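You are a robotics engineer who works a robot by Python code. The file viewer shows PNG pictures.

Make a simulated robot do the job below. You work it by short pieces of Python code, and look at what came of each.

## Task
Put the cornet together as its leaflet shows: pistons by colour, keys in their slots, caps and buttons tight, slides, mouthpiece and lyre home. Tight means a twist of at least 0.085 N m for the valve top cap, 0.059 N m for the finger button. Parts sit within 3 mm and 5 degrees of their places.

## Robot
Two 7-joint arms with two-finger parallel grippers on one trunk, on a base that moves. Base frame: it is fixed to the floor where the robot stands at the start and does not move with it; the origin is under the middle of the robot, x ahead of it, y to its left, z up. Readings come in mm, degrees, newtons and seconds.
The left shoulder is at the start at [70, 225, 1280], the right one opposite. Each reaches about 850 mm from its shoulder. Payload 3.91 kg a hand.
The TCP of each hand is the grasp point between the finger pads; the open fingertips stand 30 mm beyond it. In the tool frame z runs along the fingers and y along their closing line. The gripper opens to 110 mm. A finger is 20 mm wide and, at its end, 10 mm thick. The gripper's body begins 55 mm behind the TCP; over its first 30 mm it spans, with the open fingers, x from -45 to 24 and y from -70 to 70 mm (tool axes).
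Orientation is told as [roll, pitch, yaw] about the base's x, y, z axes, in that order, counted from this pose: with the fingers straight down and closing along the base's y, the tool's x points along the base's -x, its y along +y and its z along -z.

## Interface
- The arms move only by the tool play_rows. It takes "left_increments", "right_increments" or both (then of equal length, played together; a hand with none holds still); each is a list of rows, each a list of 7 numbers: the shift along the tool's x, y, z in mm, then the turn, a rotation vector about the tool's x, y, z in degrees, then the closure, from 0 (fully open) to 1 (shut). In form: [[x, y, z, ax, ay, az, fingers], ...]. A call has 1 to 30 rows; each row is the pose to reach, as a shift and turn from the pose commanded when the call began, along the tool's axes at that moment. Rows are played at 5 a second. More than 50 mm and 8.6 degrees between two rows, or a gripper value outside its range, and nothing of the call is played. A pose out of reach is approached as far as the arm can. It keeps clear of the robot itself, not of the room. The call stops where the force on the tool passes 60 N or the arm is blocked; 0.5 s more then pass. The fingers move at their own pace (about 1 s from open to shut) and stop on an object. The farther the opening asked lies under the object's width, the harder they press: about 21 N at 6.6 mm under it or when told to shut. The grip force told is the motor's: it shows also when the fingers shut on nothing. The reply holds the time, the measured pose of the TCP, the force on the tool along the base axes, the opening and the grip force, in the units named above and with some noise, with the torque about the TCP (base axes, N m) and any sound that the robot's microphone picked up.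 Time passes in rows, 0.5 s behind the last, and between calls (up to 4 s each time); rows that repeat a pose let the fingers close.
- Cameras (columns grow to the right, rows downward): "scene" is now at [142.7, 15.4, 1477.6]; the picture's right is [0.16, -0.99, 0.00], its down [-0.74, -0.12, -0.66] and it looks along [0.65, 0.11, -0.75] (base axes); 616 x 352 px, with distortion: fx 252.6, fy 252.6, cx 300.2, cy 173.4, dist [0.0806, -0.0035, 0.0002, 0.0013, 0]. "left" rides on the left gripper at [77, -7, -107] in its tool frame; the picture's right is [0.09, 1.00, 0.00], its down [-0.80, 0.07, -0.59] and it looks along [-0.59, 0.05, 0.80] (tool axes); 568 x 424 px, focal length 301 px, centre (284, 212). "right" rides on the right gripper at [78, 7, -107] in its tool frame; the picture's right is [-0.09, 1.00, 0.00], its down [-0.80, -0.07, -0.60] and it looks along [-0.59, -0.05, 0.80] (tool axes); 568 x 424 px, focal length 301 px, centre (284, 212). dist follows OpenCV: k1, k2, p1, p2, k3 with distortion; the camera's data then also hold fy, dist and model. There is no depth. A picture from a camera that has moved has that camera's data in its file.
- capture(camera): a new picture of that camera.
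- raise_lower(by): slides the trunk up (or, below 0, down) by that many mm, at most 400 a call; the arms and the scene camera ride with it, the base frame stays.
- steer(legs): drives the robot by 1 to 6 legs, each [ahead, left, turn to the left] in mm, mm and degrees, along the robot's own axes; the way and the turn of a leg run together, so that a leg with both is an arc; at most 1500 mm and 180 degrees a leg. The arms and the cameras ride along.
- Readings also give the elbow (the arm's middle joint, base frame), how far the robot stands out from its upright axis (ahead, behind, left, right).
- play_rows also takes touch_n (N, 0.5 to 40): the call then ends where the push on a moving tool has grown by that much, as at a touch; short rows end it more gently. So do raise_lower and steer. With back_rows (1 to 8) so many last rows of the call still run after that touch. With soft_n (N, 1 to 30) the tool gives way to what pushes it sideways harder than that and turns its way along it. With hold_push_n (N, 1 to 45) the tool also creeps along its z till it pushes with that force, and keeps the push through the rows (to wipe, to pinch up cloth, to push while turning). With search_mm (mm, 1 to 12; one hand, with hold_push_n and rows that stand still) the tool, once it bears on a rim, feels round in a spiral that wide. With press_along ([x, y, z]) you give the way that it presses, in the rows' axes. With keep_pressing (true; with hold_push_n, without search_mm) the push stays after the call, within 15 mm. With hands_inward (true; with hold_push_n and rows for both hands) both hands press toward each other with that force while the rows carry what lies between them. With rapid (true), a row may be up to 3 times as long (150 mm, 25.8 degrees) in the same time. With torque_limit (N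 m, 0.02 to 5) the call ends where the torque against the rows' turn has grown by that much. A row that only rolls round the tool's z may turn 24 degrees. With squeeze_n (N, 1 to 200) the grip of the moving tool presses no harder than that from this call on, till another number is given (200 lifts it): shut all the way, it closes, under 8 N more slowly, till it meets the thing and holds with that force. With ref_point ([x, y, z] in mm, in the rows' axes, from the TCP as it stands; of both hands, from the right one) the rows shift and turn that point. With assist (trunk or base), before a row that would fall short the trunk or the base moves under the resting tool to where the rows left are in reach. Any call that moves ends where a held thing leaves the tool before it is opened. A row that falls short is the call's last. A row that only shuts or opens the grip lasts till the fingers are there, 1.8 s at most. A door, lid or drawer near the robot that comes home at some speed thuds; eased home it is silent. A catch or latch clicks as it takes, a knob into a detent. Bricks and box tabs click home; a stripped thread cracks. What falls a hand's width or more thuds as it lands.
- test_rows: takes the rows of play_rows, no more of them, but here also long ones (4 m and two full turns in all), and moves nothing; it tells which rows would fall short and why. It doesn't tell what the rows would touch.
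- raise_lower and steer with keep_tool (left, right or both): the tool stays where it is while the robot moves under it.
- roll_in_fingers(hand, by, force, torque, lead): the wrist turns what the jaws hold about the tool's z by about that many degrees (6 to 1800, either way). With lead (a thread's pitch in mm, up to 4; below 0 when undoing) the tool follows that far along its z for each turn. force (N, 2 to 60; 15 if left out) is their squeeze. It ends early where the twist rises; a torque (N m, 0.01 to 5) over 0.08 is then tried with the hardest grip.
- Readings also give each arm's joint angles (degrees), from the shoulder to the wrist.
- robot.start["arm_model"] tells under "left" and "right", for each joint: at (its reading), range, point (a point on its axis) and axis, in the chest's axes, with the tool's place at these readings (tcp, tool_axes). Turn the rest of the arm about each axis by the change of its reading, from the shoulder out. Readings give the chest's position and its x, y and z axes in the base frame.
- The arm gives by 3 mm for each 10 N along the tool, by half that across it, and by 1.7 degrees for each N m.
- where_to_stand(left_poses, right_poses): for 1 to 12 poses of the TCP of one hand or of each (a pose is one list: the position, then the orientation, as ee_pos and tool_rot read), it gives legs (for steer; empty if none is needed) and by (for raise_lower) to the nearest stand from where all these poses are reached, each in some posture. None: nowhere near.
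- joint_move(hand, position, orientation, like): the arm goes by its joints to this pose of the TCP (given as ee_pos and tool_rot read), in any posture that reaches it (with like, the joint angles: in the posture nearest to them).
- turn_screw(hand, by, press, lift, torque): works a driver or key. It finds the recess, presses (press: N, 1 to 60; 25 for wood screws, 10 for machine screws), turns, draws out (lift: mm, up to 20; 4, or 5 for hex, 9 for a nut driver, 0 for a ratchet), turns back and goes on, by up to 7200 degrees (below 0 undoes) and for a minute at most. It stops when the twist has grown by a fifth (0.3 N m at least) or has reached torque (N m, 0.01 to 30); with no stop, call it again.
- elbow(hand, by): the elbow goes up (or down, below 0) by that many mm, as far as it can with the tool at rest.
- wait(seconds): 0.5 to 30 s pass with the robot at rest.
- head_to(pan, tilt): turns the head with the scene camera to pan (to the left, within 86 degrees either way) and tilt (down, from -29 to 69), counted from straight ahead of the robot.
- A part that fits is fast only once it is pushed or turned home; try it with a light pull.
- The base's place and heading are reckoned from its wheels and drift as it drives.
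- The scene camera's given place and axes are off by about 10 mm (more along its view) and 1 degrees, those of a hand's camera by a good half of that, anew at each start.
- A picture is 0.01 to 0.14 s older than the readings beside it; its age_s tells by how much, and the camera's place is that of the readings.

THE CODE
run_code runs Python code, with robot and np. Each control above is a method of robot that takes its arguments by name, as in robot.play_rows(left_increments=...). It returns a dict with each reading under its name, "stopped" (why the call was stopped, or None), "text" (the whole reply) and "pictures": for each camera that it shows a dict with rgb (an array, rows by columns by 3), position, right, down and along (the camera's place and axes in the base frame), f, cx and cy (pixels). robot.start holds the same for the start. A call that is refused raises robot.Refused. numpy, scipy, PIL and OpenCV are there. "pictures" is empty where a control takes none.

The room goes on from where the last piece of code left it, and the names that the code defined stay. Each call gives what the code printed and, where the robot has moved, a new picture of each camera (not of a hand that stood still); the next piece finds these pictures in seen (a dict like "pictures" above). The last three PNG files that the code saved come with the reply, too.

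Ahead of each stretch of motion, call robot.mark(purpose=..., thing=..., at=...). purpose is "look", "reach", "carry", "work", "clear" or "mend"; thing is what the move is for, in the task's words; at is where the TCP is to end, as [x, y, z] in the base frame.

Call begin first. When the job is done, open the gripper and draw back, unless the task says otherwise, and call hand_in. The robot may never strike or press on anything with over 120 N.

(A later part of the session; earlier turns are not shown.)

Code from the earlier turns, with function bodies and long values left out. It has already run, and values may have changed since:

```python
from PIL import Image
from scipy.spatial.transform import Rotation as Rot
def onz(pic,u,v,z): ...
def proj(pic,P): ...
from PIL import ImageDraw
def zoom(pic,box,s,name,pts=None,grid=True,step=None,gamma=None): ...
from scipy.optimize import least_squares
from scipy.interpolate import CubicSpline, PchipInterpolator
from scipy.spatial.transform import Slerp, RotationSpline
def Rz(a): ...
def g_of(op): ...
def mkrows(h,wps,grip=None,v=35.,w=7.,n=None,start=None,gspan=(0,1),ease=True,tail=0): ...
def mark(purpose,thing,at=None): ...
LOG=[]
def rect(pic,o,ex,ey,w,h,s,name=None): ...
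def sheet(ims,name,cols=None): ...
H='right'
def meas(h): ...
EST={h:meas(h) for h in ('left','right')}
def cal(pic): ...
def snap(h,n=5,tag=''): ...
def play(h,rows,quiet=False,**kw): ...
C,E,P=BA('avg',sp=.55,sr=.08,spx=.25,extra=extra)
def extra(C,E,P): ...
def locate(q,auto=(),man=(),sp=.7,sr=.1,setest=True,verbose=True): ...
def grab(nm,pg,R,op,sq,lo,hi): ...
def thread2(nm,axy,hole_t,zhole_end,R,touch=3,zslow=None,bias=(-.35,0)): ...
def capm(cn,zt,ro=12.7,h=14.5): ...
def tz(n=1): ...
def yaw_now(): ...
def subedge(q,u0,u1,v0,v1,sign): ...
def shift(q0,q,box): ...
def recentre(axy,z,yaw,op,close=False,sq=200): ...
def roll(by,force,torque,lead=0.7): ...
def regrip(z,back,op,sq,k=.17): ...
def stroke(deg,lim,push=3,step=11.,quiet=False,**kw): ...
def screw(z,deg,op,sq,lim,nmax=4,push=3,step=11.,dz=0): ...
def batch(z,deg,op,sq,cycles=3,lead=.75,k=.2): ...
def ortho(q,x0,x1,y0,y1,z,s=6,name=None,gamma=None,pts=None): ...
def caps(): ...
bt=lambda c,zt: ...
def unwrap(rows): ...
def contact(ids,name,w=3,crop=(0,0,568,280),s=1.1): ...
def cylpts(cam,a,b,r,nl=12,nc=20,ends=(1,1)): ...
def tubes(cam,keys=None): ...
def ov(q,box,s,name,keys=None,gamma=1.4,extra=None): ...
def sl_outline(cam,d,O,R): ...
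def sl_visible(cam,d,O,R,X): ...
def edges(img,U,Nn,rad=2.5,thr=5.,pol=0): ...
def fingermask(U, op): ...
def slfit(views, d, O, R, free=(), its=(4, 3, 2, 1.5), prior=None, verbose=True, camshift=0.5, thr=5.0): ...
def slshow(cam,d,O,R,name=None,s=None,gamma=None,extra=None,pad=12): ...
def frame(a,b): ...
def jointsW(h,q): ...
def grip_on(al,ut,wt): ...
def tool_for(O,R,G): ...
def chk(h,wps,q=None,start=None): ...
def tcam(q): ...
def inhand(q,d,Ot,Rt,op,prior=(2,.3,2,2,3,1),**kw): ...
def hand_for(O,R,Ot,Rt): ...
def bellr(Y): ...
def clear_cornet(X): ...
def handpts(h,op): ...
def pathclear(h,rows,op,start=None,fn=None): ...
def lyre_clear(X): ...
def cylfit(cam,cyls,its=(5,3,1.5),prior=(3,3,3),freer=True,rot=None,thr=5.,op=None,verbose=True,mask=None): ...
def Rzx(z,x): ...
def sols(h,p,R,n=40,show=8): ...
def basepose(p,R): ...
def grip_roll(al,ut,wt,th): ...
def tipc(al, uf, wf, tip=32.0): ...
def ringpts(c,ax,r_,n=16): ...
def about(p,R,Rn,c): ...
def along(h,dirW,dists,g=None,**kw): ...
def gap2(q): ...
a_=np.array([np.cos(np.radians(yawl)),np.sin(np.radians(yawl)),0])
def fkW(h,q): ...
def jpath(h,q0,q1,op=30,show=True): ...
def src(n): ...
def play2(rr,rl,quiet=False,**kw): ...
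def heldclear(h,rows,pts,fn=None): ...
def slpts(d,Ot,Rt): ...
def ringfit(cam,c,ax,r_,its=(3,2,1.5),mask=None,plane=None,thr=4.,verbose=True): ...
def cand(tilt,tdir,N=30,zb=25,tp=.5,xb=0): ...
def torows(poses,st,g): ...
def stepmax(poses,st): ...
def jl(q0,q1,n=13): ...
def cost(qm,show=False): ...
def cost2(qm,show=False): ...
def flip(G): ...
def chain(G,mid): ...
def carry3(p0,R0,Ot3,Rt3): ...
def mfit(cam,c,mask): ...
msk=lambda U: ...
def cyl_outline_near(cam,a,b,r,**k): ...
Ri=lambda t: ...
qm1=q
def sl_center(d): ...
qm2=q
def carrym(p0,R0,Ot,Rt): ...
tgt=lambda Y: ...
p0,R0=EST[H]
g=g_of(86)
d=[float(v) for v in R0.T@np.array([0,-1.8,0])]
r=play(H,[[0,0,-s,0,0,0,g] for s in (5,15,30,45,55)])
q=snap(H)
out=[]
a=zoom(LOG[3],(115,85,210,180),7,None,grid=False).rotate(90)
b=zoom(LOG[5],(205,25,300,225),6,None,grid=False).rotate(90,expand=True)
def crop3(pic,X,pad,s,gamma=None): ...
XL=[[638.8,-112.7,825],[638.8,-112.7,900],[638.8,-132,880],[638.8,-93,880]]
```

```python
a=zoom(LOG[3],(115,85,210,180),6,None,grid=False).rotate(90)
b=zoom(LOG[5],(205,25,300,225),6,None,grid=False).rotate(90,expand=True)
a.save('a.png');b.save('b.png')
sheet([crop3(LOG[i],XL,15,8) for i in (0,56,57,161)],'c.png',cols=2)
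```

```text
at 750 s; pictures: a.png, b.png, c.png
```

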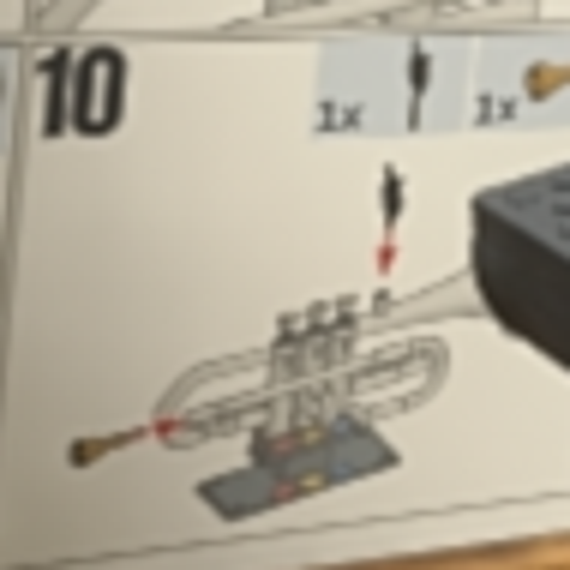

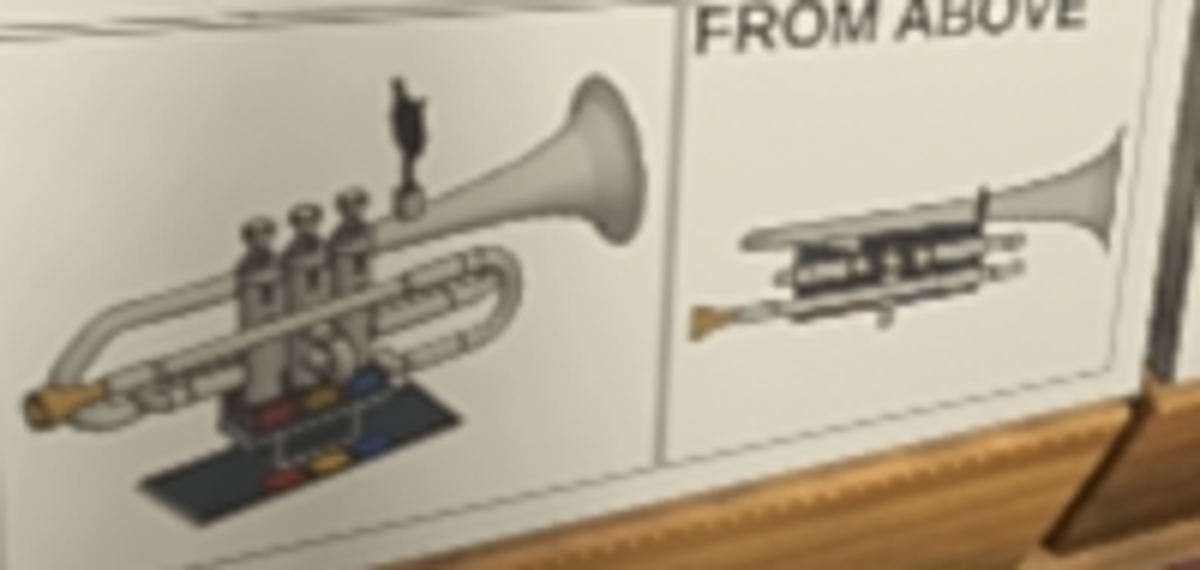

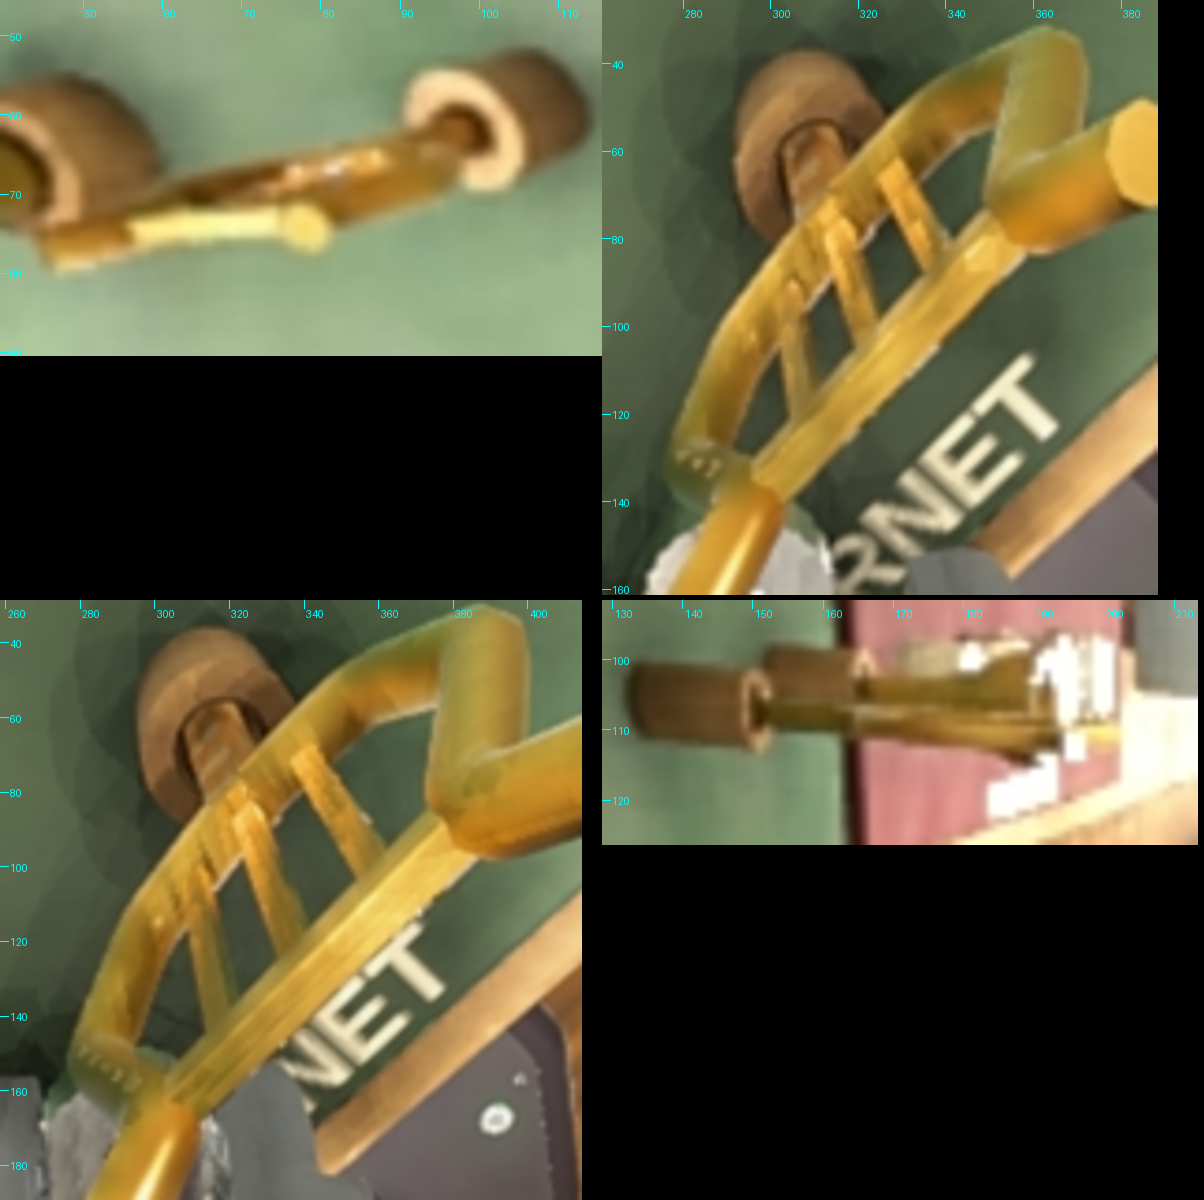

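```python
def vplane(pic,c0,ex,w,z0,z1,s=8,gamma=None):
    c=cal(pic);ex=np.array(ex,float);o=np.array([c0[0],c0[1],z1])-ex*w
    im=rect(c,o,ex,[0,0,-1],2*w,z1-z0,s)
    if gamma: im=(255*(im/255.)**gamma).astype(np.uint8)
    im=Image.fromarray(im);d=ImageDraw.Draw(im)
    for z in range(int(np.ceil(z0/10))*10,int(z1),10):
        d.text((2,(z1-z)*s-5),str(z),fill=(0,255,255))
        for x in range(-int(w//10)*10,int(w)+1,10): X=(x+w)*s;Y=(z1-z)*s;d.ellipse([X-1.5,Y-1.5,X+1.5,Y+1.5],fill=(0,255,255))
    return im
XM=[[639,-181.5,812],[639,-181.5,875],[620,-181.5,870],[658,-181.5,870],[639,-200,870],[639,-163,870]]
sheet([vplane(LOG[56],[638.8,-112.7],[0,-1,0],24,825,905,7),vplane(LOG[57],[638.8,-112.7],[0,-1,0],24,825,905,7),crop3(qm1,XM,8,8),crop3(qm2,XM,8,8)],'a.png',cols=2)
out=[]
for i,pic in enumerate(LOG):
    if pic['h']=='scene': continue
    c=cal(pic);U=proj(c,P['lyrehole']);dd=(P['lyrehole']-c['position'])@c['along']
    if 0<dd<170 and 15<U[0]<555 and 12<U[1]<255: out.append((i,round(dd),U.round().astype(int).tolist(),(c['position']-P['lyrehole']).round().astype(int).tolist()))
print(out)
```

```text
[(30, 142, [215, 55], [-35, -23, 158]), (31, 116, [197, 68], [-36, -22, 126]), (32, 116, [198, 67], [-36, -22, 126]), (44, 140, [332, 25], [24, 8, 165]), (45, 111, [348, 32], [25, 10, 129]), (46, 149, [167, 181], [-96, 11, 128]), (47, 148, [167, 182], [-95, 10, 127]), (48, 147, [164, 182], [-95, 13, 126]), (49, 146, [165, 181], [-95, 12, 125]), (50, 147, [166, 182], [-96, 10, 125]), (51, 111, [348, 39], [26, 8, 127]), (52, 146, [164, 183], [-95, 13, 125]), (53, 146, [167, 186], [-95, 7, 125]), (54, 113, [220, 48], [-23, -20, 127]), (55, 126, [170, 104], [-60, -15, 128]), (60, 131, [41, 125], [-96, 67, 127]), (67, 122, [111, 80], [-75, 19, 129]), (68, 120, [108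, 79], [-75, 19, 127]), (72, 139, [212, 51], [-36, -21, 155]), (73, 122, [200, 61], [-37, -21, 135]), (74, 123, [200, 61], [-37, -21, 135]), (90, 163, [180, 136], [-85, 2, 155]), (91, 162, [179, 139], [-86, 1, 154]), (97, 136, [49, 99], [-131, 42, 116]), (99, 131, [74, 23], [-78, 50, 154]), (106, 145, [132, 79], [-79, 21, 155]), (107, 147, [131, 81], [-80, 24, 156]), (108, 146, [131, 83], [-80, 23, 154])]
at 750 s; pictures: a.png
```

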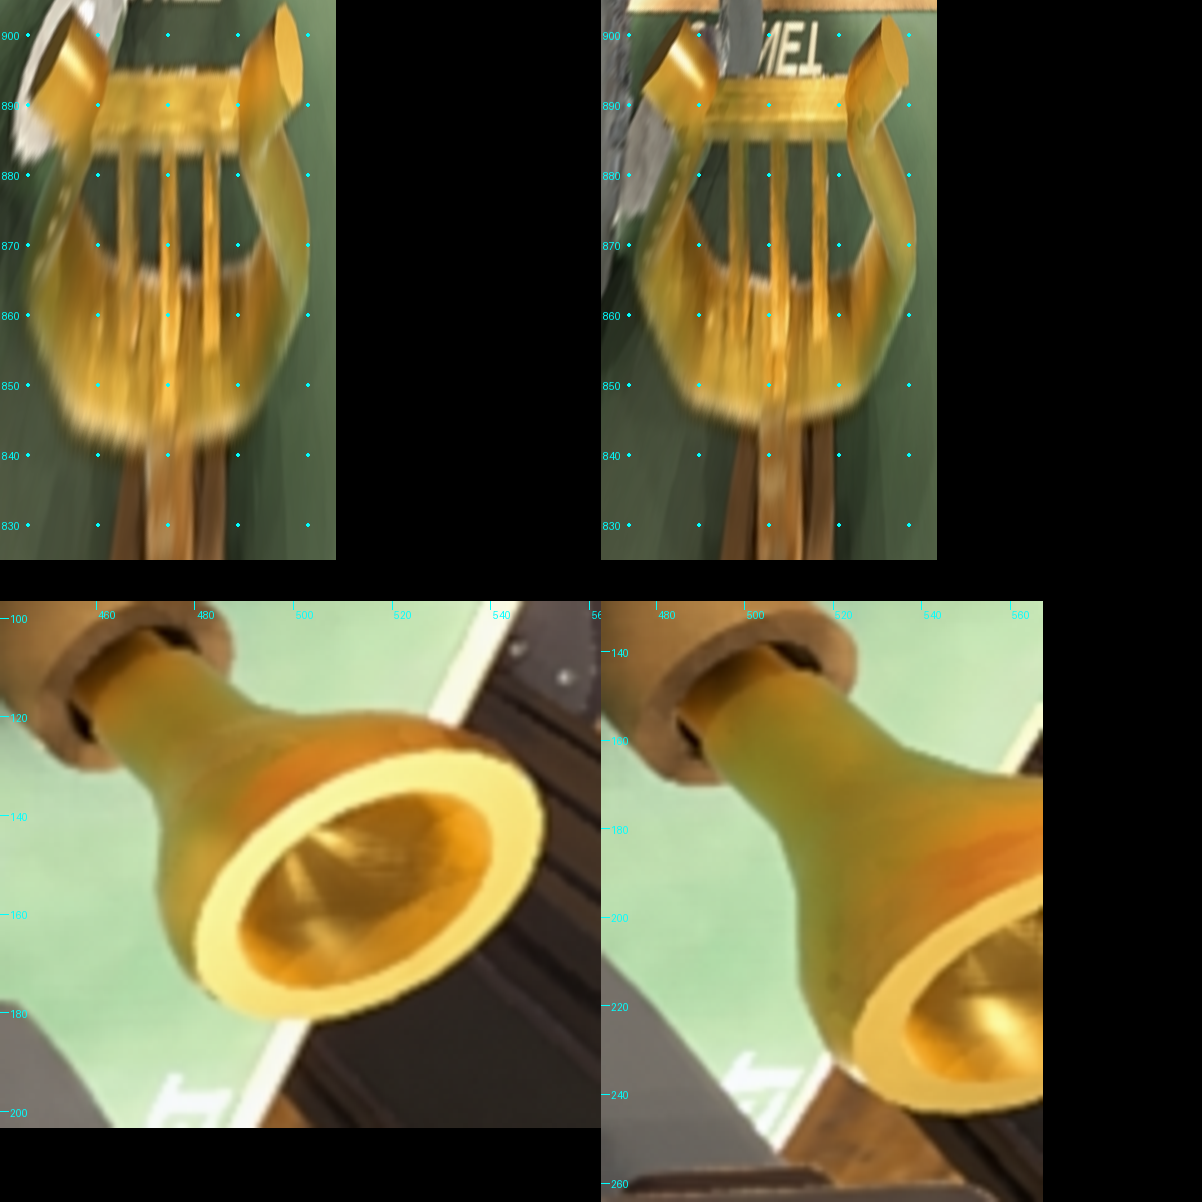

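```python
def revsil(cam,O,ax,prof):
    """silhouette points of a body of revolution; prof rows (t,r), t along ax from O"""
    ax=np.array(ax,float);t,r_=prof[:,0],prof[:,1];dr=np.gradient(r_,t);X=[];N=[]
    for ti,ri,di in zip(t,r_,dr):
        c=O+ax*ti;o=cam['position']-c;al=o@ax;o=o-ax*al;D=np.linalg.norm(o);e1=o/D;e2=np.cross(ax,e1)
        cs=(ri+di*al)/D
        cs=np.clip(cs,-.98,.98);sn=np.sqrt(1-cs*cs)
        for sg in (1,-1):
            n=cs*e1+sg*sn*e2;X.append(c+ri*n);nn=n-di*ax;N.append(nn/np.linalg.norm(nn))
    return np.array(X),np.array(N)
tk=np.array([0,3,7,12,17,22,28,38.]);rk0=np.array([13.3,13.4,12.5,10.3,7.8,6.4,5.9,5.4])
ts=np.r_[np.arange(1,30,1.2),np.arange(30,36,1.5)]
def mmodel(x,cam):
    O=np.array([639,-181.5,870.])+x[:3];ax=np.array([x[3],x[4],-1.]);ax/=np.linalg.norm(ax)
    prof=np.c_[ts,PchipInterpolator(tk,rk0+x[5:13])(ts)]
    X,N=revsil(cam,O,ax,prof)
    e1=np.cross(ax,[1,0,0.]);e1/=np.linalg.norm(e1);e2=np.cross(ax,e1);th=np.linspace(0,2*np.pi,28,endpoint=False);D=np.cos(th)[:,None]*e1+np.sin(th)[:,None]*e2
    return np.vstack([X,O+(rk0[0]+x[5])*D]),np.vstack([N,D])
x=np.zeros(13);cams=[cal(qm1),cal(qm2)]
for rad in (5,3,2,1.5):
    obs=[]
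    for c in cams:
        X,N=mmodel(x,c);U=proj(c,X);Nn=proj(c,X+.1*N)-U;Nn/=np.linalg.norm(Nn,axis=1)[:,None]+1e-9
        Ue,ok=edges(np.sqrt(c['rgb'].astype(float)*255),U,Nn,rad,5.);ok&=(U[:,0]<562)&(U[:,1]<255);obs.append((Ue,Nn,ok))
    f=lambda x:np.r_[np.concatenate([(((proj(c,mmodel(x,c)[0])-Ue)*Nn).sum(1)/.4)[ok] for c,(Ue,Nn,ok) in zip(cams,obs)]),x[:3]/2,x[3:5]/.03,x[5:]/2]
    so=least_squares(f,x,loss='soft_l1');x=so.x
print((np.array([639,-181.5,870.])+x[:3]).round(2),x[3:5].round(3).tolist(),np.c_[tk,rk0+x[5:]].round(2).tolist(),np.median(np.abs(so.fun))*.4)
xM=x.copy()
ims=[]
for c,qq_ in zip(cams,(qm1,qm2)):
    U=proj(c,mmodel(x,c)[0]);lo=U.min(0)-10;hi=np.minimum(U.max(0)+10,[568,424]);ims.append(zoom(qq_,(lo[0],lo[1],hi[0],hi[1]),5.5,None,pts=U))
sheet(ims,'a.png')
sheet([ortho(LOG[i],752,780,188,216,956.3,s=14,gamma=2.0) for i in (31,45,54,73)],'b.png',cols=4)
```

```text
[ 638.23 -181.44  869.85] [-0.08, -0.022] [[0.0, 11.64], [3.0, 15.4], [7.0, 11.96], [12.0, 9.6], [17.0, 7.61], [22.0, 6.19], [28.0, 5.59], [38.0, 5.47]] 0.4490530539565094
at 750 s; pictures: a.png, b.png
```

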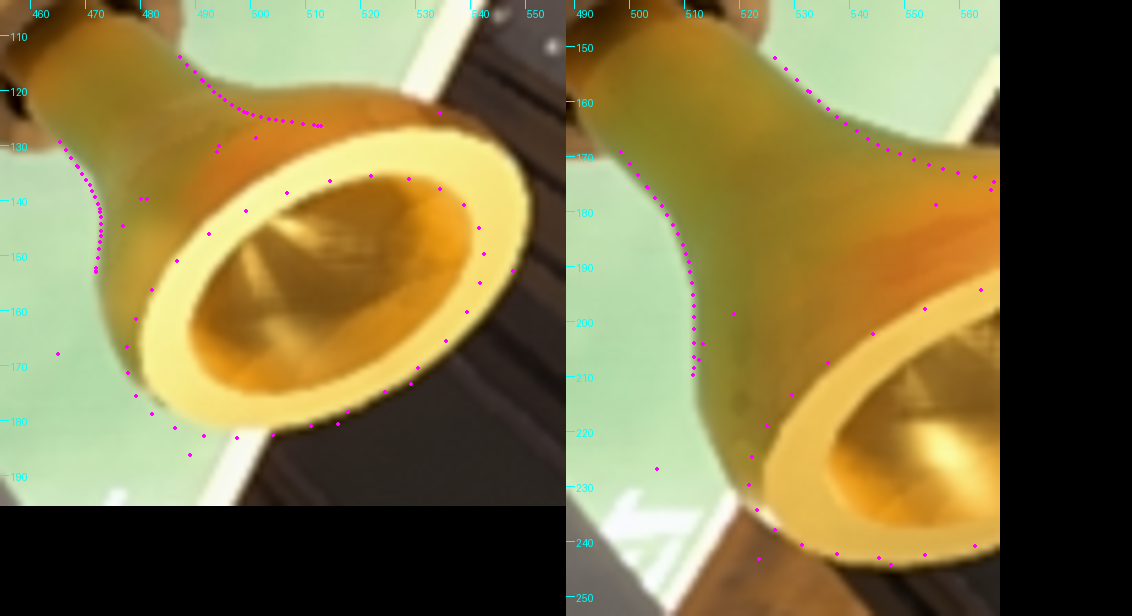

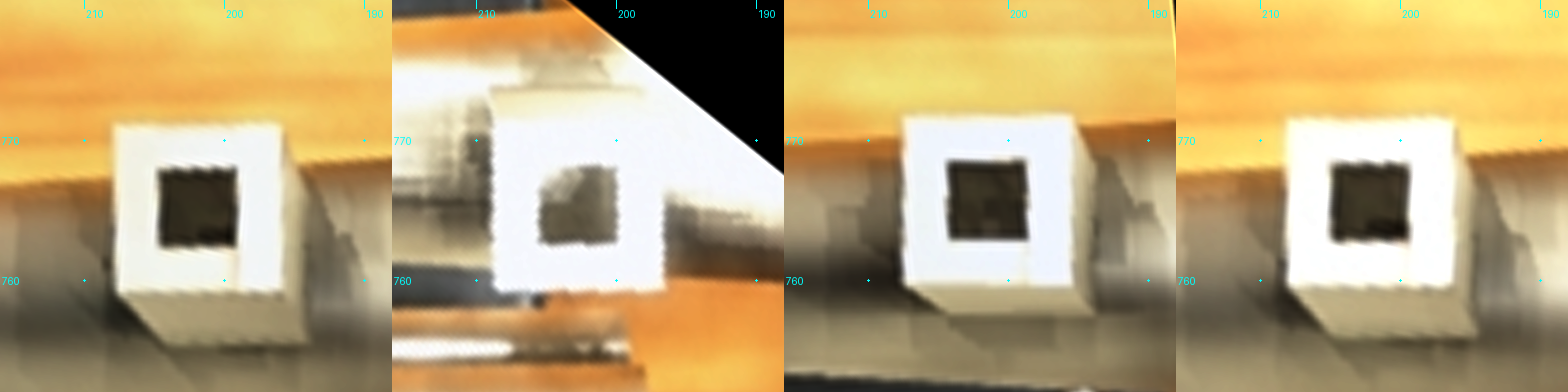

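```python
rimpx=np.array([[479.8,168],[484,178.3],[497,181.6],[515,178.3],[535,167],[548,151],[550.5,140],[545,130],[533,126.5],[513,130.3],[495,141.5],[483.5,155]])
Xr=np.array([onz(cams[0],u,v,870) for u,v in rimpx]);print(Xr.round(1).tolist())
def circfit(X):
    A=np.c_[2*X[:,:2],np.ones(len(X))];s=np.linalg.lstsq(A,(X[:,:2]**2).sum(1),rcond=None)[0];return s[:2],np.sqrt(s[2]+s[:2]@s[:2])
c_,r_=circfit(Xr);print(c_,r_)
tk=np.array([0,3,7,12,17,22,28,38.]);rk0=np.array([r_,r_,r_-.7,10.5,7.8,6.4,5.9,5.5])
ts=np.r_[np.arange(2,30,1.2),np.arange(30,35,1.5)]
x=np.zeros(13);x[:2]=c_-[639,-181.5];x0=x.copy()
for rad in (2.5,2,1.5,1.2):
    obs=[]
    for c in cams:
        X,N=mmodel(x,c);U=proj(c,X);Nn=proj(c,X+.1*N)-U;Nn/=np.linalg.norm(Nn,axis=1)[:,None]+1e-9
        Ue,ok=edges(np.sqrt(c['rgb'].astype(float)*255),U,Nn,rad,5.);ok&=(U[:,0]<562)&(U[:,1]<255);obs.append((Ue,Nn,ok))
    f=lambda x:np.r_[np.concatenate([(((proj(c,mmodel(x,c)[0])-Ue)*Nn).sum(1)/.4)[ok] for c,(Ue,Nn,ok) in zip(cams,obs)]),(x-x0)[:3]/2,x[3:5]/.03,x[5:]/1,np.diff(x[5:])/.5]
    so=least_squares(f,x,loss='soft_l1');x=so.x
print((np.array([639,-181.5,870.])+x[:3]).round(2),x[3:5].round(3).tolist(),np.c_[tk,rk0+x[5:]].round(2).tolist(),np.median(np.abs(so.fun))*.4)
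xM=x.copy()
ims=[]
for c,qq_ in zip(cams,(qm1,qm2)):
    U=proj(c,mmodel(x,c)[0]);lo=U.min(0)-10;hi=np.minimum(U.max(0)+10,[568,424]);ims.append(zoom(qq_,(lo[0],lo[1],hi[0],hi[1]),5.5,None,pts=U))
sheet(ims,'a.png')
zoom(LOG[5],(255,35,290,75),14,'b.png',grid=False)
```

```text
[[649.2, -178.9, 870.0], [645.5, -173.3, 870.0], [639.2, -171.1, 870.0], [632.0, -172.3, 870.0], [626.1, -177.6, 870.0], [624.5, -185.2, 870.0], [626.1, -190.2, 870.0], [630.3, -194.8, 870.0], [635.6, -196.6, 870.0], [642.6, -195.6, 870.0], [647.6, -191.2, 870.0], [649.9, -185.2, 870.0]]
[ 637.32 -183.79] 12.872311574237857
[ 635.14 -182.15  867.64] [0.012, 0.013] [[0.0, 13.31], [3.0, 12.7], [7.0, 12.92], [12.0, 10.79], [17.0, 8.38], [22.0, 6.58], [28.0, 5.6], [38.0, 5.39]] 0.34250660952685097
at 750 s; pictures: a.png, b.png
```

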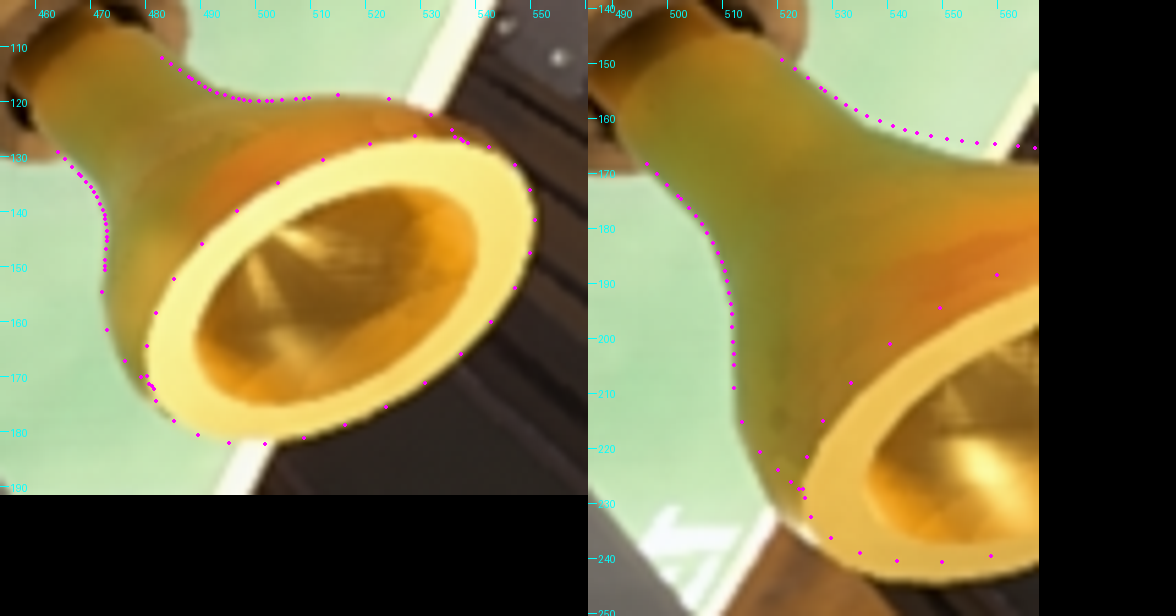

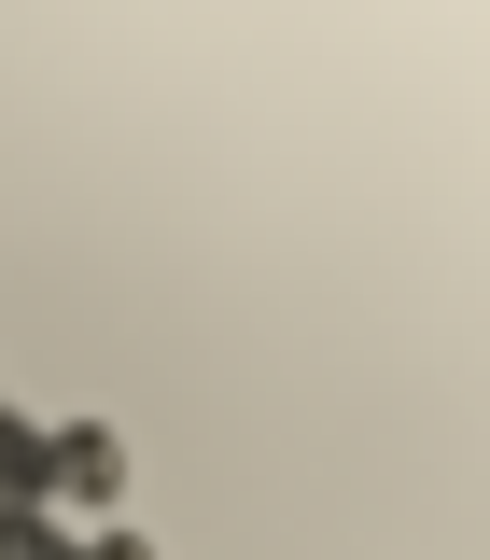

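```python
rim2=np.array([(524.5,228),(527,237.3),(535,242),(546,244),(560,243.2),(530,214),(542,203),(555,195.5),(565,191)])
def rimres(x):
    c=x[:3];n=np.array([x[3],x[4],1.]);n/=np.linalg.norm(n);o=[]
    for cam_,px in zip(cams,(rimpx,rim2)):
        for u,v in px:
            d=cam_['along']+cam_['right']*(u-284)/300.6+cam_['down']*(v-212)/300.6;t=((c-cam_['position'])@n)/(d@n);o.append(np.linalg.norm(cam_['position']+t*d-c)-x[5])
    return np.r_[np.array(o)/.15,x[3:5]/.05]
so=least_squares(rimres,[637,-183,870,0,0,13]);print(so.x.round(3).tolist(),np.abs(so.fun).mean()*.15)
rc=so.x[:3];r_=so.x[5]
rk0=np.array([r_,r_,r_-.7,10.3,7.8,6.4,5.7,5.3])
x=np.zeros(13);x[:3]=rc-[639,-181.5,870];x[3:5]=-so.x[3:5];x0=x.copy()
for rad in (2.5,2,1.5,1.2):
    obs=[]
    for c in cams:
        X,N=mmodel(x,c);U=proj(c,X);Nn=proj(c,X+.1*N)-U;Nn/=np.linalg.norm(Nn,axis=1)[:,None]+1e-9
        Ue,ok=edges(np.sqrt(c['rgb'].astype(float)*255),U,Nn,rad,5.);ok&=(U[:,0]<562)&(U[:,1]<255);obs.append((Ue,Nn,ok))
    f=lambda x:np.r_[np.concatenate([(((proj(c,mmodel(x,c)[0])-Ue)*Nn).sum(1)/.4)[ok] for c,(Ue,Nn,ok) in zip(cams,obs)]),(x-x0)[:3]/.5,x[3:5]/.03,x[5:]/1,np.diff(x[5:])/.5]
    so=least_squares(f,x,loss='soft_l1');x=so.x
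print((np.array([639,-181.5,870.])+x[:3]).round(2),x[3:5].round(3).tolist(),np.c_[tk,rk0+x[5:]].round(2).tolist(),np.median(np.abs(so.fun))*.4)
xM=x.copy()
ims=[]
for c,qq_ in zip(cams,(qm1,qm2)):
    U=proj(c,mmodel(x,c)[0]);lo=U.min(0)-25;hi=np.minimum(U.max(0)+10,[568,424]);ims.append(zoom(qq_,(lo[0],lo[1],hi[0],hi[1]),5.5,None,pts=U))
sheet(ims,'a.png')
zoom(LOG[3],(180,160,208,192),14,None,grid=False).rotate(90,expand=True).save('b.png')
```

```text
[639.501, -185.224, 872.403, 0.001, 0.007, 12.767] 0.22010359421125872
[ 638.23 -184.19  871.14] [0.029, -0.016] [[0.0, 13.23], [3.0, 12.78], [7.0, 12.57], [12.0, 10.37], [17.0, 7.61], [22.0, 6.02], [28.0, 5.35], [38.0, 5.03]] 0.4945397923203514
at 750 s; pictures: a.png, b.png
```

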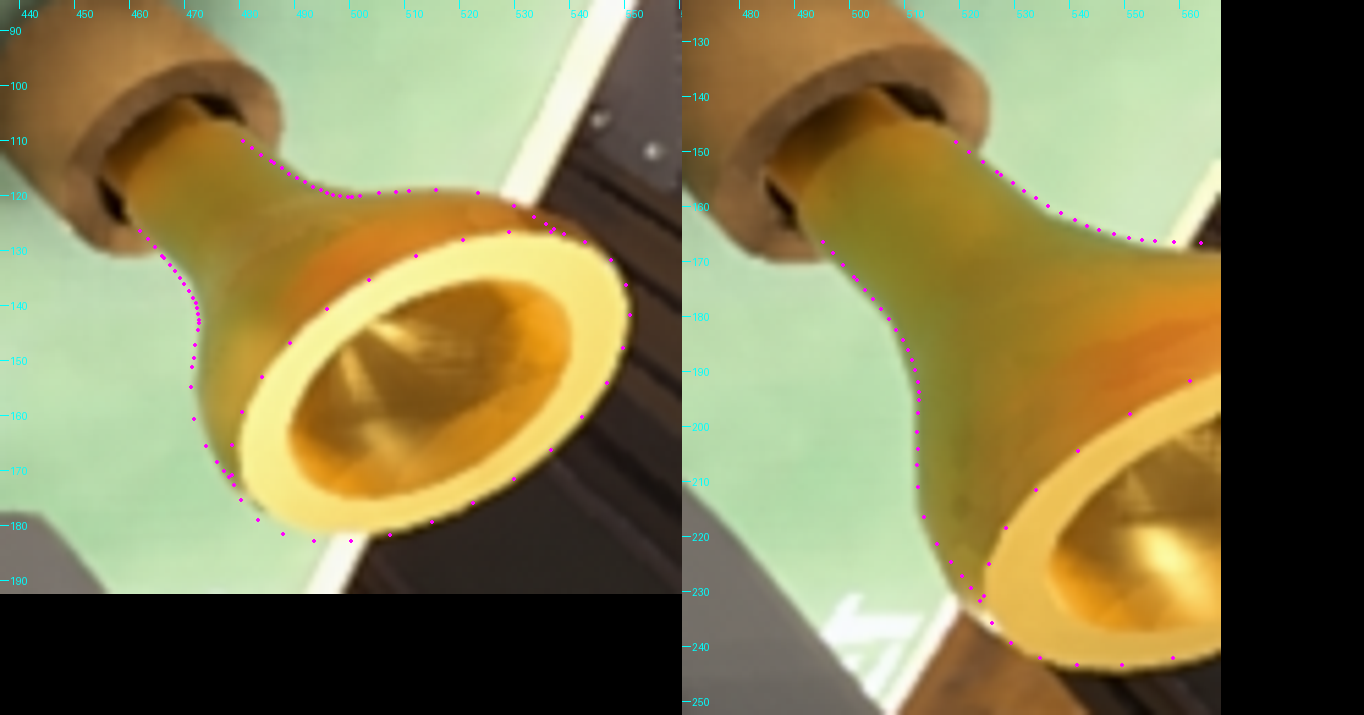

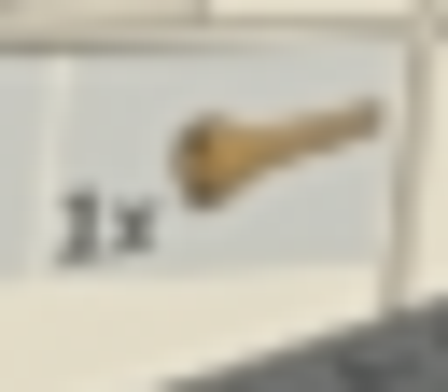

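```python
MR=np.array([639,-184.5,871.5])
for yaw in (0,-25,20):
    z=np.array([np.cos(np.radians(yaw)),np.sin(np.radians(yaw)),0]);Rp=Rzx(z,[0,0,1.]);print('pick',yaw)
    sols(H,MR-[0,0,9]-24*z,Rp,n=30,show=3)
for b in (35,50,65):
    z=np.array([np.cos(np.radians(b)),0,-np.sin(np.radians(b))]);Ri_=Rzx(z,[0,1.,0]);print('direct',b)
    p=np.array([705.6,411.2+6+62-9,923.1])-24*z
    sols(H,p,Ri_,n=30,show=3)
for b in (0,30,50):
    z=Rz(15)@np.array([np.cos(np.radians(b)),0,-np.sin(np.radians(b))]);Ri_=Rzx(z,-a_);print('handover',b)
    sols(H,np.array([670,170,1030])-24*z,Ri_,n=30,show=3)
```

```text
pick 0
[ 615. -184.  862.] 17
   margin 19 [-47, 43, -21, 101, 53, 26, -136] [[210, -259, 1111], [357, -162, 886], [425, -184, 863]]
   margin 19 [-47, 43, -21, 101, 53, 26, -136] [[210, -259, 1111], [357, -162, 886], [425, -184, 863]]
   margin 12 [-52, 14, 10, 104, 5, 35, -160] [[144, -133, 1082], [364, -170, 903], [425, -184, 863]]
pick -25
[ 617. -174.  862.] 9
   margin 19 [-39, 27, -27, 102, 65, 14, -148] [[201, -185, 1055], [383, -55, 878], [445, -94, 863]]
   margin 18 [-44, 18, -16, 104, 53, 20, -154] [[175, -144, 1056], [386, -54, 886], [445, -94, 863]]
   margin 17 [-44, 16, -15, 104, 52, 21, -155] [[172, -138, 1056], [386, -54, 887], [445, -94, 863]]
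pick 20
[ 616. -193.  862.] 12
   margin 20 [-33, 63, -44, 91, 64, 32, -117] [[292, -320, 1147], [366, -246, 881], [438, -258, 863]]
   margin 20 [-33, 64, -44, 91, 64, 32, -117] [[292, -320, 1147], [366, -246, 881], [438, -258, 863]]
   margin 16 [152, 115, 129, 90, 68, 30, -115] [[304, -323, 1147], [365, -248, 879], [438, -258, 863]]
direct 35
[686. 470. 937.] 0
direct 50
[690. 470. 941.] 0
direct 65
[695. 470. 945.] 0
handover 0
[ 647.  164. 1030.] 9
   margin 17 [-4, 29, -80, 127, 66, -5, 84] [[346, -186, 1006], [391, 96, 1024], [463, 114, 1030]]
   margin 16 [-20, 24, -64, 128, 51, 1, 79] [[273, -165, 1010], [391, 95, 1031], [463, 114, 1030]]
   margin 15 [-24, 22, -60, 129, 45, 2, 77] [[252, -154, 1013], [391, 95, 1033], [463, 115, 1030]]
handover 30
[ 650.  165. 1042.] 14
   margin 5 [-19, 3, -64, 139, 70, -37, 43] [[272, -58, 989], [417, 137, 1140], [491, 122, 1137]]
   margin 5 [39, 29, -70, 139, -69, -96, -138] [[534, -188, 1070], [536, 77, 1176], [491, 122, 1137]]
   margin 5 [-27, -1, -60, 139, 62, -35, 40] [[234, -33, 1005], [418, 136, 1144], [491, 122, 1137]]
handover 50
[ 655.  166. 1048.] 13
   margin 8 [64, 26, -106, 136, 73, -106, 114] [[608, -171, 1153], [509, 96, 1136], [537, 134, 1194]]
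   margin 8 [123, 5, -114, 136, -68, -28, -65] [[615, -63, 1434], [516, 144, 1265], [537, 134, 1194]]
   margin 8 [59, 27, -101, 136, 65, -104, 116] [[594, -179, 1133], [509, 94, 1138], [537, 134, 1194]]
at 750 s; pictures: none, as the robot has not moved
```

```python
zp=np.array([np.cos(np.radians(8)),np.sin(np.radians(8)),0]);Rp=Rzx(zp,[0,0,1.])
pg=MR-[0,0,8]-22*zp;ph=pg+[0,0,36]
p0,R0=EST[H]
sl=Slerp([0,1],Rot.from_matrix([R0,Rp]));Ri=lambda t: sl(t).as_matrix()
wps=[([622,70,915],Ri(.15)),([620,-60,950],Ri(.7)),([618,-150,942],Ri(.97)),(ph+[0,3,16],Rp),(ph,Rp)]
rows=mkrows(H,wps,grip=g_of(38),gspan=(0,.6),v=36,w=7);print(len(rows))
pathclear(H,rows,60);pathclear(H,rows[:-3],44,fn=lyre_clear)
print(robot.test_rows(right_increments=rows)['text']);qq=chk(H,wps+[(pg,Rp)])
Rh2=Rzx([0,0,-1.],-a_);Mho=np.array([635,185,1010.]);ph2=Mho+8*a_+[0,0,22]
sl2=Slerp([0,1],Rot.from_matrix([Rp,Rh2]));Rj=lambda t: sl2(t).as_matrix()
w2=[(pg+[0,0,45],Rp),([660,-150,975],Rj(.15)),([690,-40,1040],Rj(.55)),([660,100,1040],Rj(.9)),(ph2,Rh2)]
print(robot.test_rows(right_increments=torows(wps+[(pg,Rp)]+w2,EST[H],.5))['text'])
chk(H,w2,q=qq,start=(pg,Rp))
```

```text
20
{'body': (27.1, 0), 'motor': (44.5, 19), 'cam': (64.6, 0), 'wrist': (37.1, 0), 'fing': (39.0, 0)}
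{'body': (64.3, 12), 'motor': (61.6, 16), 'cam': (112.6, 5), 'wrist': (116.2, 16), 'fing': (27.5, 12)}
every row is in reach
[622  70 915] [-90.  14.  95.] q [-16.  34. -71. 111.  71.  10. -90.] err 0.0 worst 0.3
       [[294, -211, 1027], [359, 49, 928], [433, 53, 915]]
[620 -60 950] [-91.  63.  96.] q [ -17.   62.  -70.  122.   76.    9. -122.] err 0.0 worst 0.0
       [[319, -314, 1126], [357, -87, 958], [431, -83, 949]]
[ 618 -150  942] [-91.  87.  97.] q [ -19.   74.  -69.  115.   80.   10. -128.] err 0.3 worst 0.3
       [[334, -342, 1182], [355, -177, 950], [430, -176, 942]]
[ 617. -185.  916.] [172.  90.   0.] q [ -19.   73.  -68.  106.   81.   11. -122.] err 0.1 worst 0.1
       [[332, -340, 1176], [354, -209, 923], [429, -211, 916]]
[ 617. -188.  900.] [172.  90.   0.] q [ -19.   71.  -68.  102.   80.   12. -121.] err 0.0 worst 0.0
       [[329, -335, 1164], [355, -211, 908], [429, -214, 900]]
[ 617. -188.  864.] [172.  90.   0.] q [ -17.   64.  -68.   93.   79.   14. -119.] err 0.1 worst 0.1
       [[322, -319, 1134], [355, -208, 872], [429, -214, 864]]
right hand would fall short: row 11 (row 11: joint 1, 2 at its end (1 is at the shoulder); short by 76.0 mm and 12.0 degrees; another posture of the arm reaches the last pose; with assist the robot looks for a place from which the rows are in reach)
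[ 617. -188.  908.] [172.  90.   0.] q [ -19.   72.  -68.  104.   81.   11. -121.] err 0.1 worst 0.1
       [[331, -338, 1171], [354, -212, 916], [429, -214, 908]]
[ 660 -150  975] [  43.   75. -118.] q [ -14.   94.  -65.  125.   63.    3. -132.] err 0.0 worst 0.0
       [[367, -358, 1277], [412, -228, 1027], [483, -208, 1011]]
[ 690  -40 1040] [  26.   37. -101.] q [ -23.  144.  -18.  141.   19.   -8. -107.] err 4.4 worst 4.4
       [[468, -239, 1491], [561, -166, 1230], [592, -126, 1175]]
[ 660  100 1040] [  7.   7. -82.] q [-63. 144.  67. 129. -62.   6. -95.] err 7.8 worst 7.8
       [[588, -219, 1386], [623, 51, 1300], [639, 64, 1228]]
[ 637.  177. 1032.] [  0.   0. -75.] q [-63. 144.  68. 131. -55.  10. -99.] err 77.6 worst 77.6
       [[588, -219, 1386], [613, 52, 1302], [628, 74, 1231]]
at 750 s; pictures: scene
```

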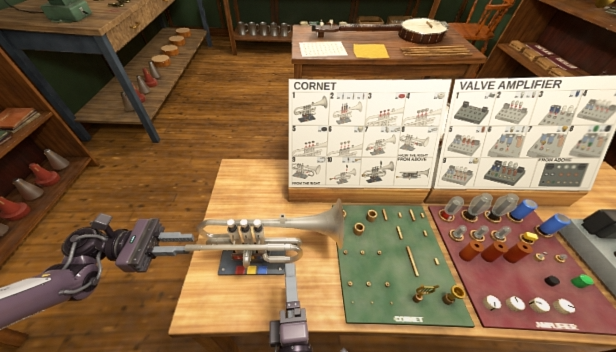

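```python
def mkw2(pg,Rp,k):
    Rdn=Rzx([0,0,-1.],[np.cos(np.radians(k[0])),np.sin(np.radians(k[0])),0])
    s1=Slerp([0,1],Rot.from_matrix([Rp,Rdn]));s2=Slerp([0,1],Rot.from_matrix([Rdn,Rh2]))
    A=lambda t:s1(t).as_matrix();B_=lambda t:s2(t).as_matrix()
    return [(pg+[0,0,42],Rp),(k[1],A(.3)),(k[2],A(.75)),(k[3],B_(.25)),([662,80,1030],B_(.85)),(ph2,Rh2)]
for k in ((20,[690,-175,925],[750,-120,945],[725,-30,985]),(20,[700,-165,925],[770,-100,950],[735,-20,990]),(30,[690,-160,940],[740,-80,965],[705,0,1000])):
    w2=mkw2(pg,Rp,k)
    print(k,robot.test_rows(right_increments=torows(wps+[(pg,Rp)]+w2,EST[H],.5))['text'][:200])
    chk(H,w2,q=qq,start=(pg,Rp))
```

```text
(20, [690, -175, 925], [750, -120, 945], [725, -30, 985]) every row is in reach
[ 617. -188.  906.] [172.  90.   0.] q [ -19.   72.  -68.  103.   81.   12. -121.] err 0.0 worst 0.0
       [[330, -337, 1169], [355, -211, 913], [429, -214, 905]]
[ 690 -175  925] [   5.   63. -165.] q [  -8.   94.  -60.  123.   43.  -14. -115.] err 0.0 worst 0.0
       [[369, -358, 1279], [459, -234, 1038], [523, -205, 1011]]
[ 750 -120  945] [   2.   22. -162.] q [ 26.  66. -32. 116. -72. -29. -79.] err 0.0 worst 0.2
       [[431, -328, 1166], [671, -174, 1185], [679, -136, 1120]]
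[725 -30 985] [   0.    0. -139.] q [  96.   48. -102.  110.  -81.    1.  -69.] err 0.0 worst 0.3
       [[573, -268, 1294], [724, -30, 1250], [725, -30, 1175]]
[ 662   80 1030] [  0.   0. -88.] q [ 103.   32. -101.  121.  -81.    8.  -94.] err 0.0 worst 0.0
       [[617, -200, 1336], [652, 80, 1294], [662, 80, 1220]]
[ 637.  177. 1032.] [  0.   0. -75.] q [103.  13. -98. 114. -80.  10. -94.] err 0.0 worst 0.0
       [[649, -106, 1341], [625, 175, 1296], [637, 177, 1222]]
(20, [700, -165, 925], [770, -100, 950], [735, -20, 990]) every row is in reach
[ 617. -188.  906.] [172.  90.   0.] q [ -19.   72.  -68.  103.   81.   12. -121.] err 0.0 worst 0.0
       [[330, -337, 1169], [355, -211, 913], [429, -214, 905]]
[ 700 -165  925] [   5.   63. -165.] q [  -7.   92.  -59.  123.   40.  -16. -116.] err 0.0 worst 0.0
       [[368, -358, 1268], [470, -226, 1036], [533, -195, 1011]]
[ 770 -100  950] [   2.   22. -162.] q [ 33.  60. -37. 112. -76. -32. -77.] err 0.0 worst 0.2
       [[458, -313, 1152], [694, -156, 1189], [699, -116, 1126]]
[735 -20 990] [   0.    0. -139.] q [  96.   45. -103.  108.  -81.    2.  -69.] err 0.0 worst 0.2
       [[582, -258, 1299], [733, -19, 1255], [735, -20, 1180]]
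[ 662   80 1030] [  0.   0. -88.] q [ 103.   32. -101.  121.  -81.    8.  -94.] err 0.0 worst 0.0
       [[617, -200, 1336], [652, 80, 1294], [662, 80, 1220]]
[ 637.  177. 1032.] [  0.   0. -75.] q [103.  13. -98. 114. -80.  10. -94.] err 0.0 worst 0.0
       [[649, -106, 1341], [625, 175, 1296], [637, 177, 1222]]
(30, [690, -160, 940], [740, -80, 965], [705, 0, 1000]) every row is in reach
[ 617. -188.  906.] [172.  90.   0.] q [ -19.   72.  -68.  103.   81.   12. -121.] err 0.0 worst 0.0
       [[330, -337, 1169], [355, -211, 913], [429, -214, 905]]
[ 690 -160  940] [   8.   63. -158.] q [  -8.   96.  -60.  126.   42.  -15. -118.] err 0.0 worst 0.0
       [[371, -358, 1289], [461, -227, 1052], [524, -196, 1026]]
[740 -80 965] [   4.   22. -154.] q [ 30.  61. -33. 120. -80. -31. -78.] err 0.0 worst 0.3
       [[450, -315, 1152], [669, -139, 1205], [670, -101, 1140]]
[ 705    0 1000] [   0.    0. -131.] q [  99.   45. -103.  115.  -81.    3.  -69.] err 0.0 worst 0.3
       [[584, -255, 1308], [701, 1, 1265], [705, 0, 1190]]
[ 662   80 1030] [  0.   0. -86.] q [ 103.   32. -101.  121.  -81.    8.  -95.] err 0.0 worst 0.3
       [[617, -200, 1336], [652, 80, 1294], [662, 80, 1220]]
[ 637.  177. 1032.] [  0.   0. -75.] q [103.  13. -98. 114. -80.   9. -94.] err 0.0 worst 0.0
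       [[649, -106, 1341], [625, 175, 1296], [637, 177, 1222]]
at 750 s; pictures: scene
```

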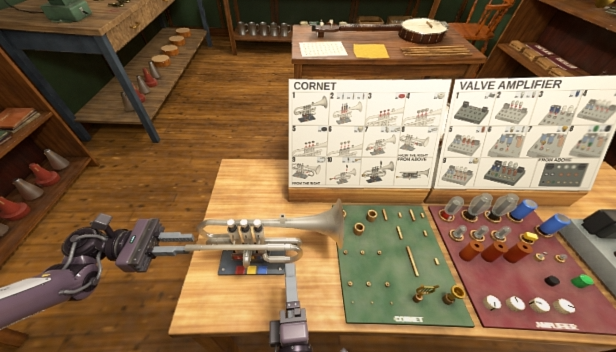

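```python
mark('reach','mouthpiece',ph)
r=play(H,rows)
q=snap(H);qp1=q
x=xM.copy();cam=cal(q)
U=proj(cam,mmodel(x,cam)[0]);lo=U.min(0)-25;hi=U.max(0)+25
zoom(q,(lo[0],lo[1],hi[0],hi[1]),7,'a.png',pts=U)
```

```text
right t=754.7 p=[ 617.3 -188.1  899.2] (meas-pred [ 0.1 -0.9 -0.6]) rpy=[  45.1   90.  -126.9] F=[-0.1  0.1 -0.9] T=[0.021, 0.006, 0.0] open=38.4 gf=0.0 q=[ -37   67  -44  104   72   18 -124]
at 755 s; pictures: scene, right, a.png
```

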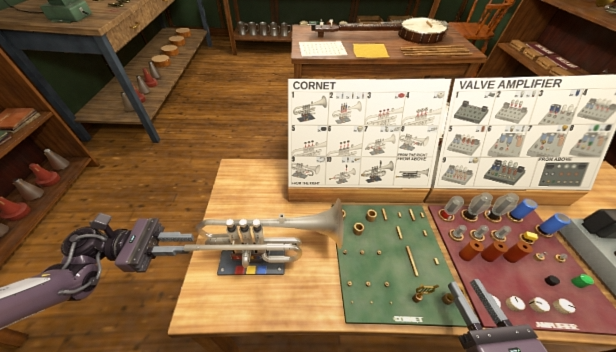

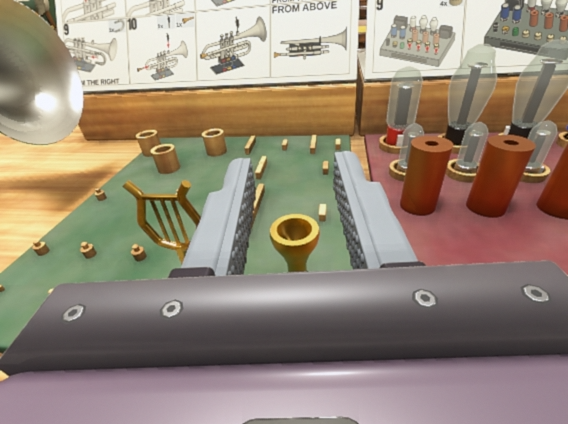

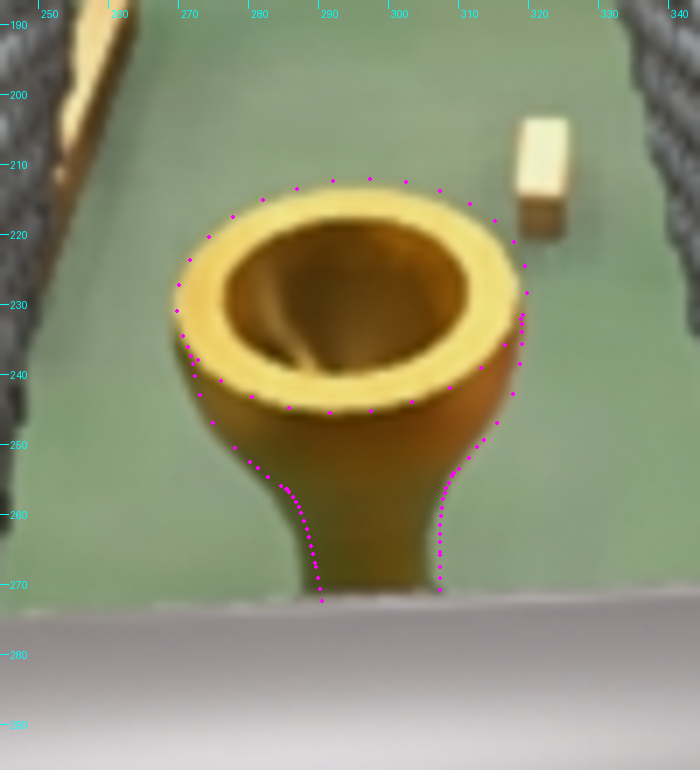

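```python
def mpts(cam,O,ax,rk,ts_,tk_=None,rim=True):
    ax=np.array(ax,float);ax=ax/np.linalg.norm(ax)
    prof=np.c_[ts_,PchipInterpolator(tk if tk_ is None else tk_,rk)(ts_)]
    X,N=revsil(cam,O,ax,prof)
    if not rim: return X,N
    e1=np.cross(ax,[.3,.5,.81] if abs(ax@[.3,.5,.81])<.9 else [1,0,0.]);e1/=np.linalg.norm(e1);e2=np.cross(ax,e1);th=np.linspace(0,2*np.pi,28,endpoint=False);D=np.cos(th)[:,None]*e1+np.sin(th)[:,None]*e2
    return np.vstack([X,O+rk[0]*D]),np.vstack([N,D])
cams=[cal(qm1),cal(qm2),cal(qp1)];ts=np.r_[np.arange(3,30,1.2),np.arange(30,35,1.5)]
rk0=np.array([12.9,12.9,12.4,10.4,7.7,6.1,5.4,5.1])
def shc(c,s): return dict(c,position=c['position']+s)
x=np.zeros(22);x[:3]=[638.8,-184.2,871.3]
md=lambda x,k:mpts(shc(cams[k],x[13+3*k:16+3*k]),x[:3],[x[3],x[4],-1],rk0+x[5:13],ts)
for rad in (3,2,1.5,1.2):
    obs=[]
    for k,c in enumerate(cams):
        cc=shc(c,x[13+3*k:16+3*k]);X,N=md(x,k);U=proj(cc,X);Nn=proj(cc,X+.1*N)-U;Nn/=np.linalg.norm(Nn,axis=1)[:,None]+1e-9
        Ue,ok=edges(np.sqrt(c['rgb'].astype(float)*255),U,Nn,rad,5.);ok&=(U[:,0]<562)&(U[:,1]<268);obs.append((Ue,Nn,ok))
    f=lambda x:np.r_[np.concatenate([(((proj(shc(cams[k],x[13+3*k:16+3*k]),md(x,k)[0])-Ue)*Nn).sum(1)/.4)[ok] for k,(Ue,Nn,ok) in enumerate(obs)]),x[3:5]/.02,x[5:13]/.7,np.diff(x[5:13])/.3,x[13:]/.15]
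    so=least_squares(f,x,loss='soft_l1');x=so.x
print(x[:3].round(2),x[3:5].round(3).tolist(),np.c_[tk,rk0+x[5:13]].round(2).tolist(),x[13:].round(1),np.median(np.abs(so.fun))*.4)
MR=x[:3]-x[19:22];max_=np.array([x[3],x[4],-1]);max_/=np.linalg.norm(max_);rkM=rk0+x[5:13]
ims=[]
for k,qq_ in enumerate((qm1,qm2,qp1)):
    U=proj(shc(cams[k],x[13+3*k:16+3*k]),md(x,k)[0]);lo=U.min(0)-10;hi=np.minimum(U.max(0)+10,[568,424]);ims.append(zoom(qq_,(lo[0],lo[1],hi[0],hi[1]),5.5,None,pts=U))
sheet(ims,'a.png')
vplane(qp1,[638.8,-112.7],[0,-1,0],26,835,905,10).save('b.png')
```

```text
[ 638.12 -183.77  870.98] [0.002, -0.002] [[0.0, 12.91], [3.0, 13.17], [7.0, 12.48], [12.0, 10.36], [17.0, 7.9], [22.0, 6.34], [28.0, 5.36], [38.0, 5.36]] [ 0.2  0.5  0.  -0.1 -0.1 -0.1 -0.  -0.1  0.1] 0.1562679086599553
at 755 s; pictures: a.png, b.png
```

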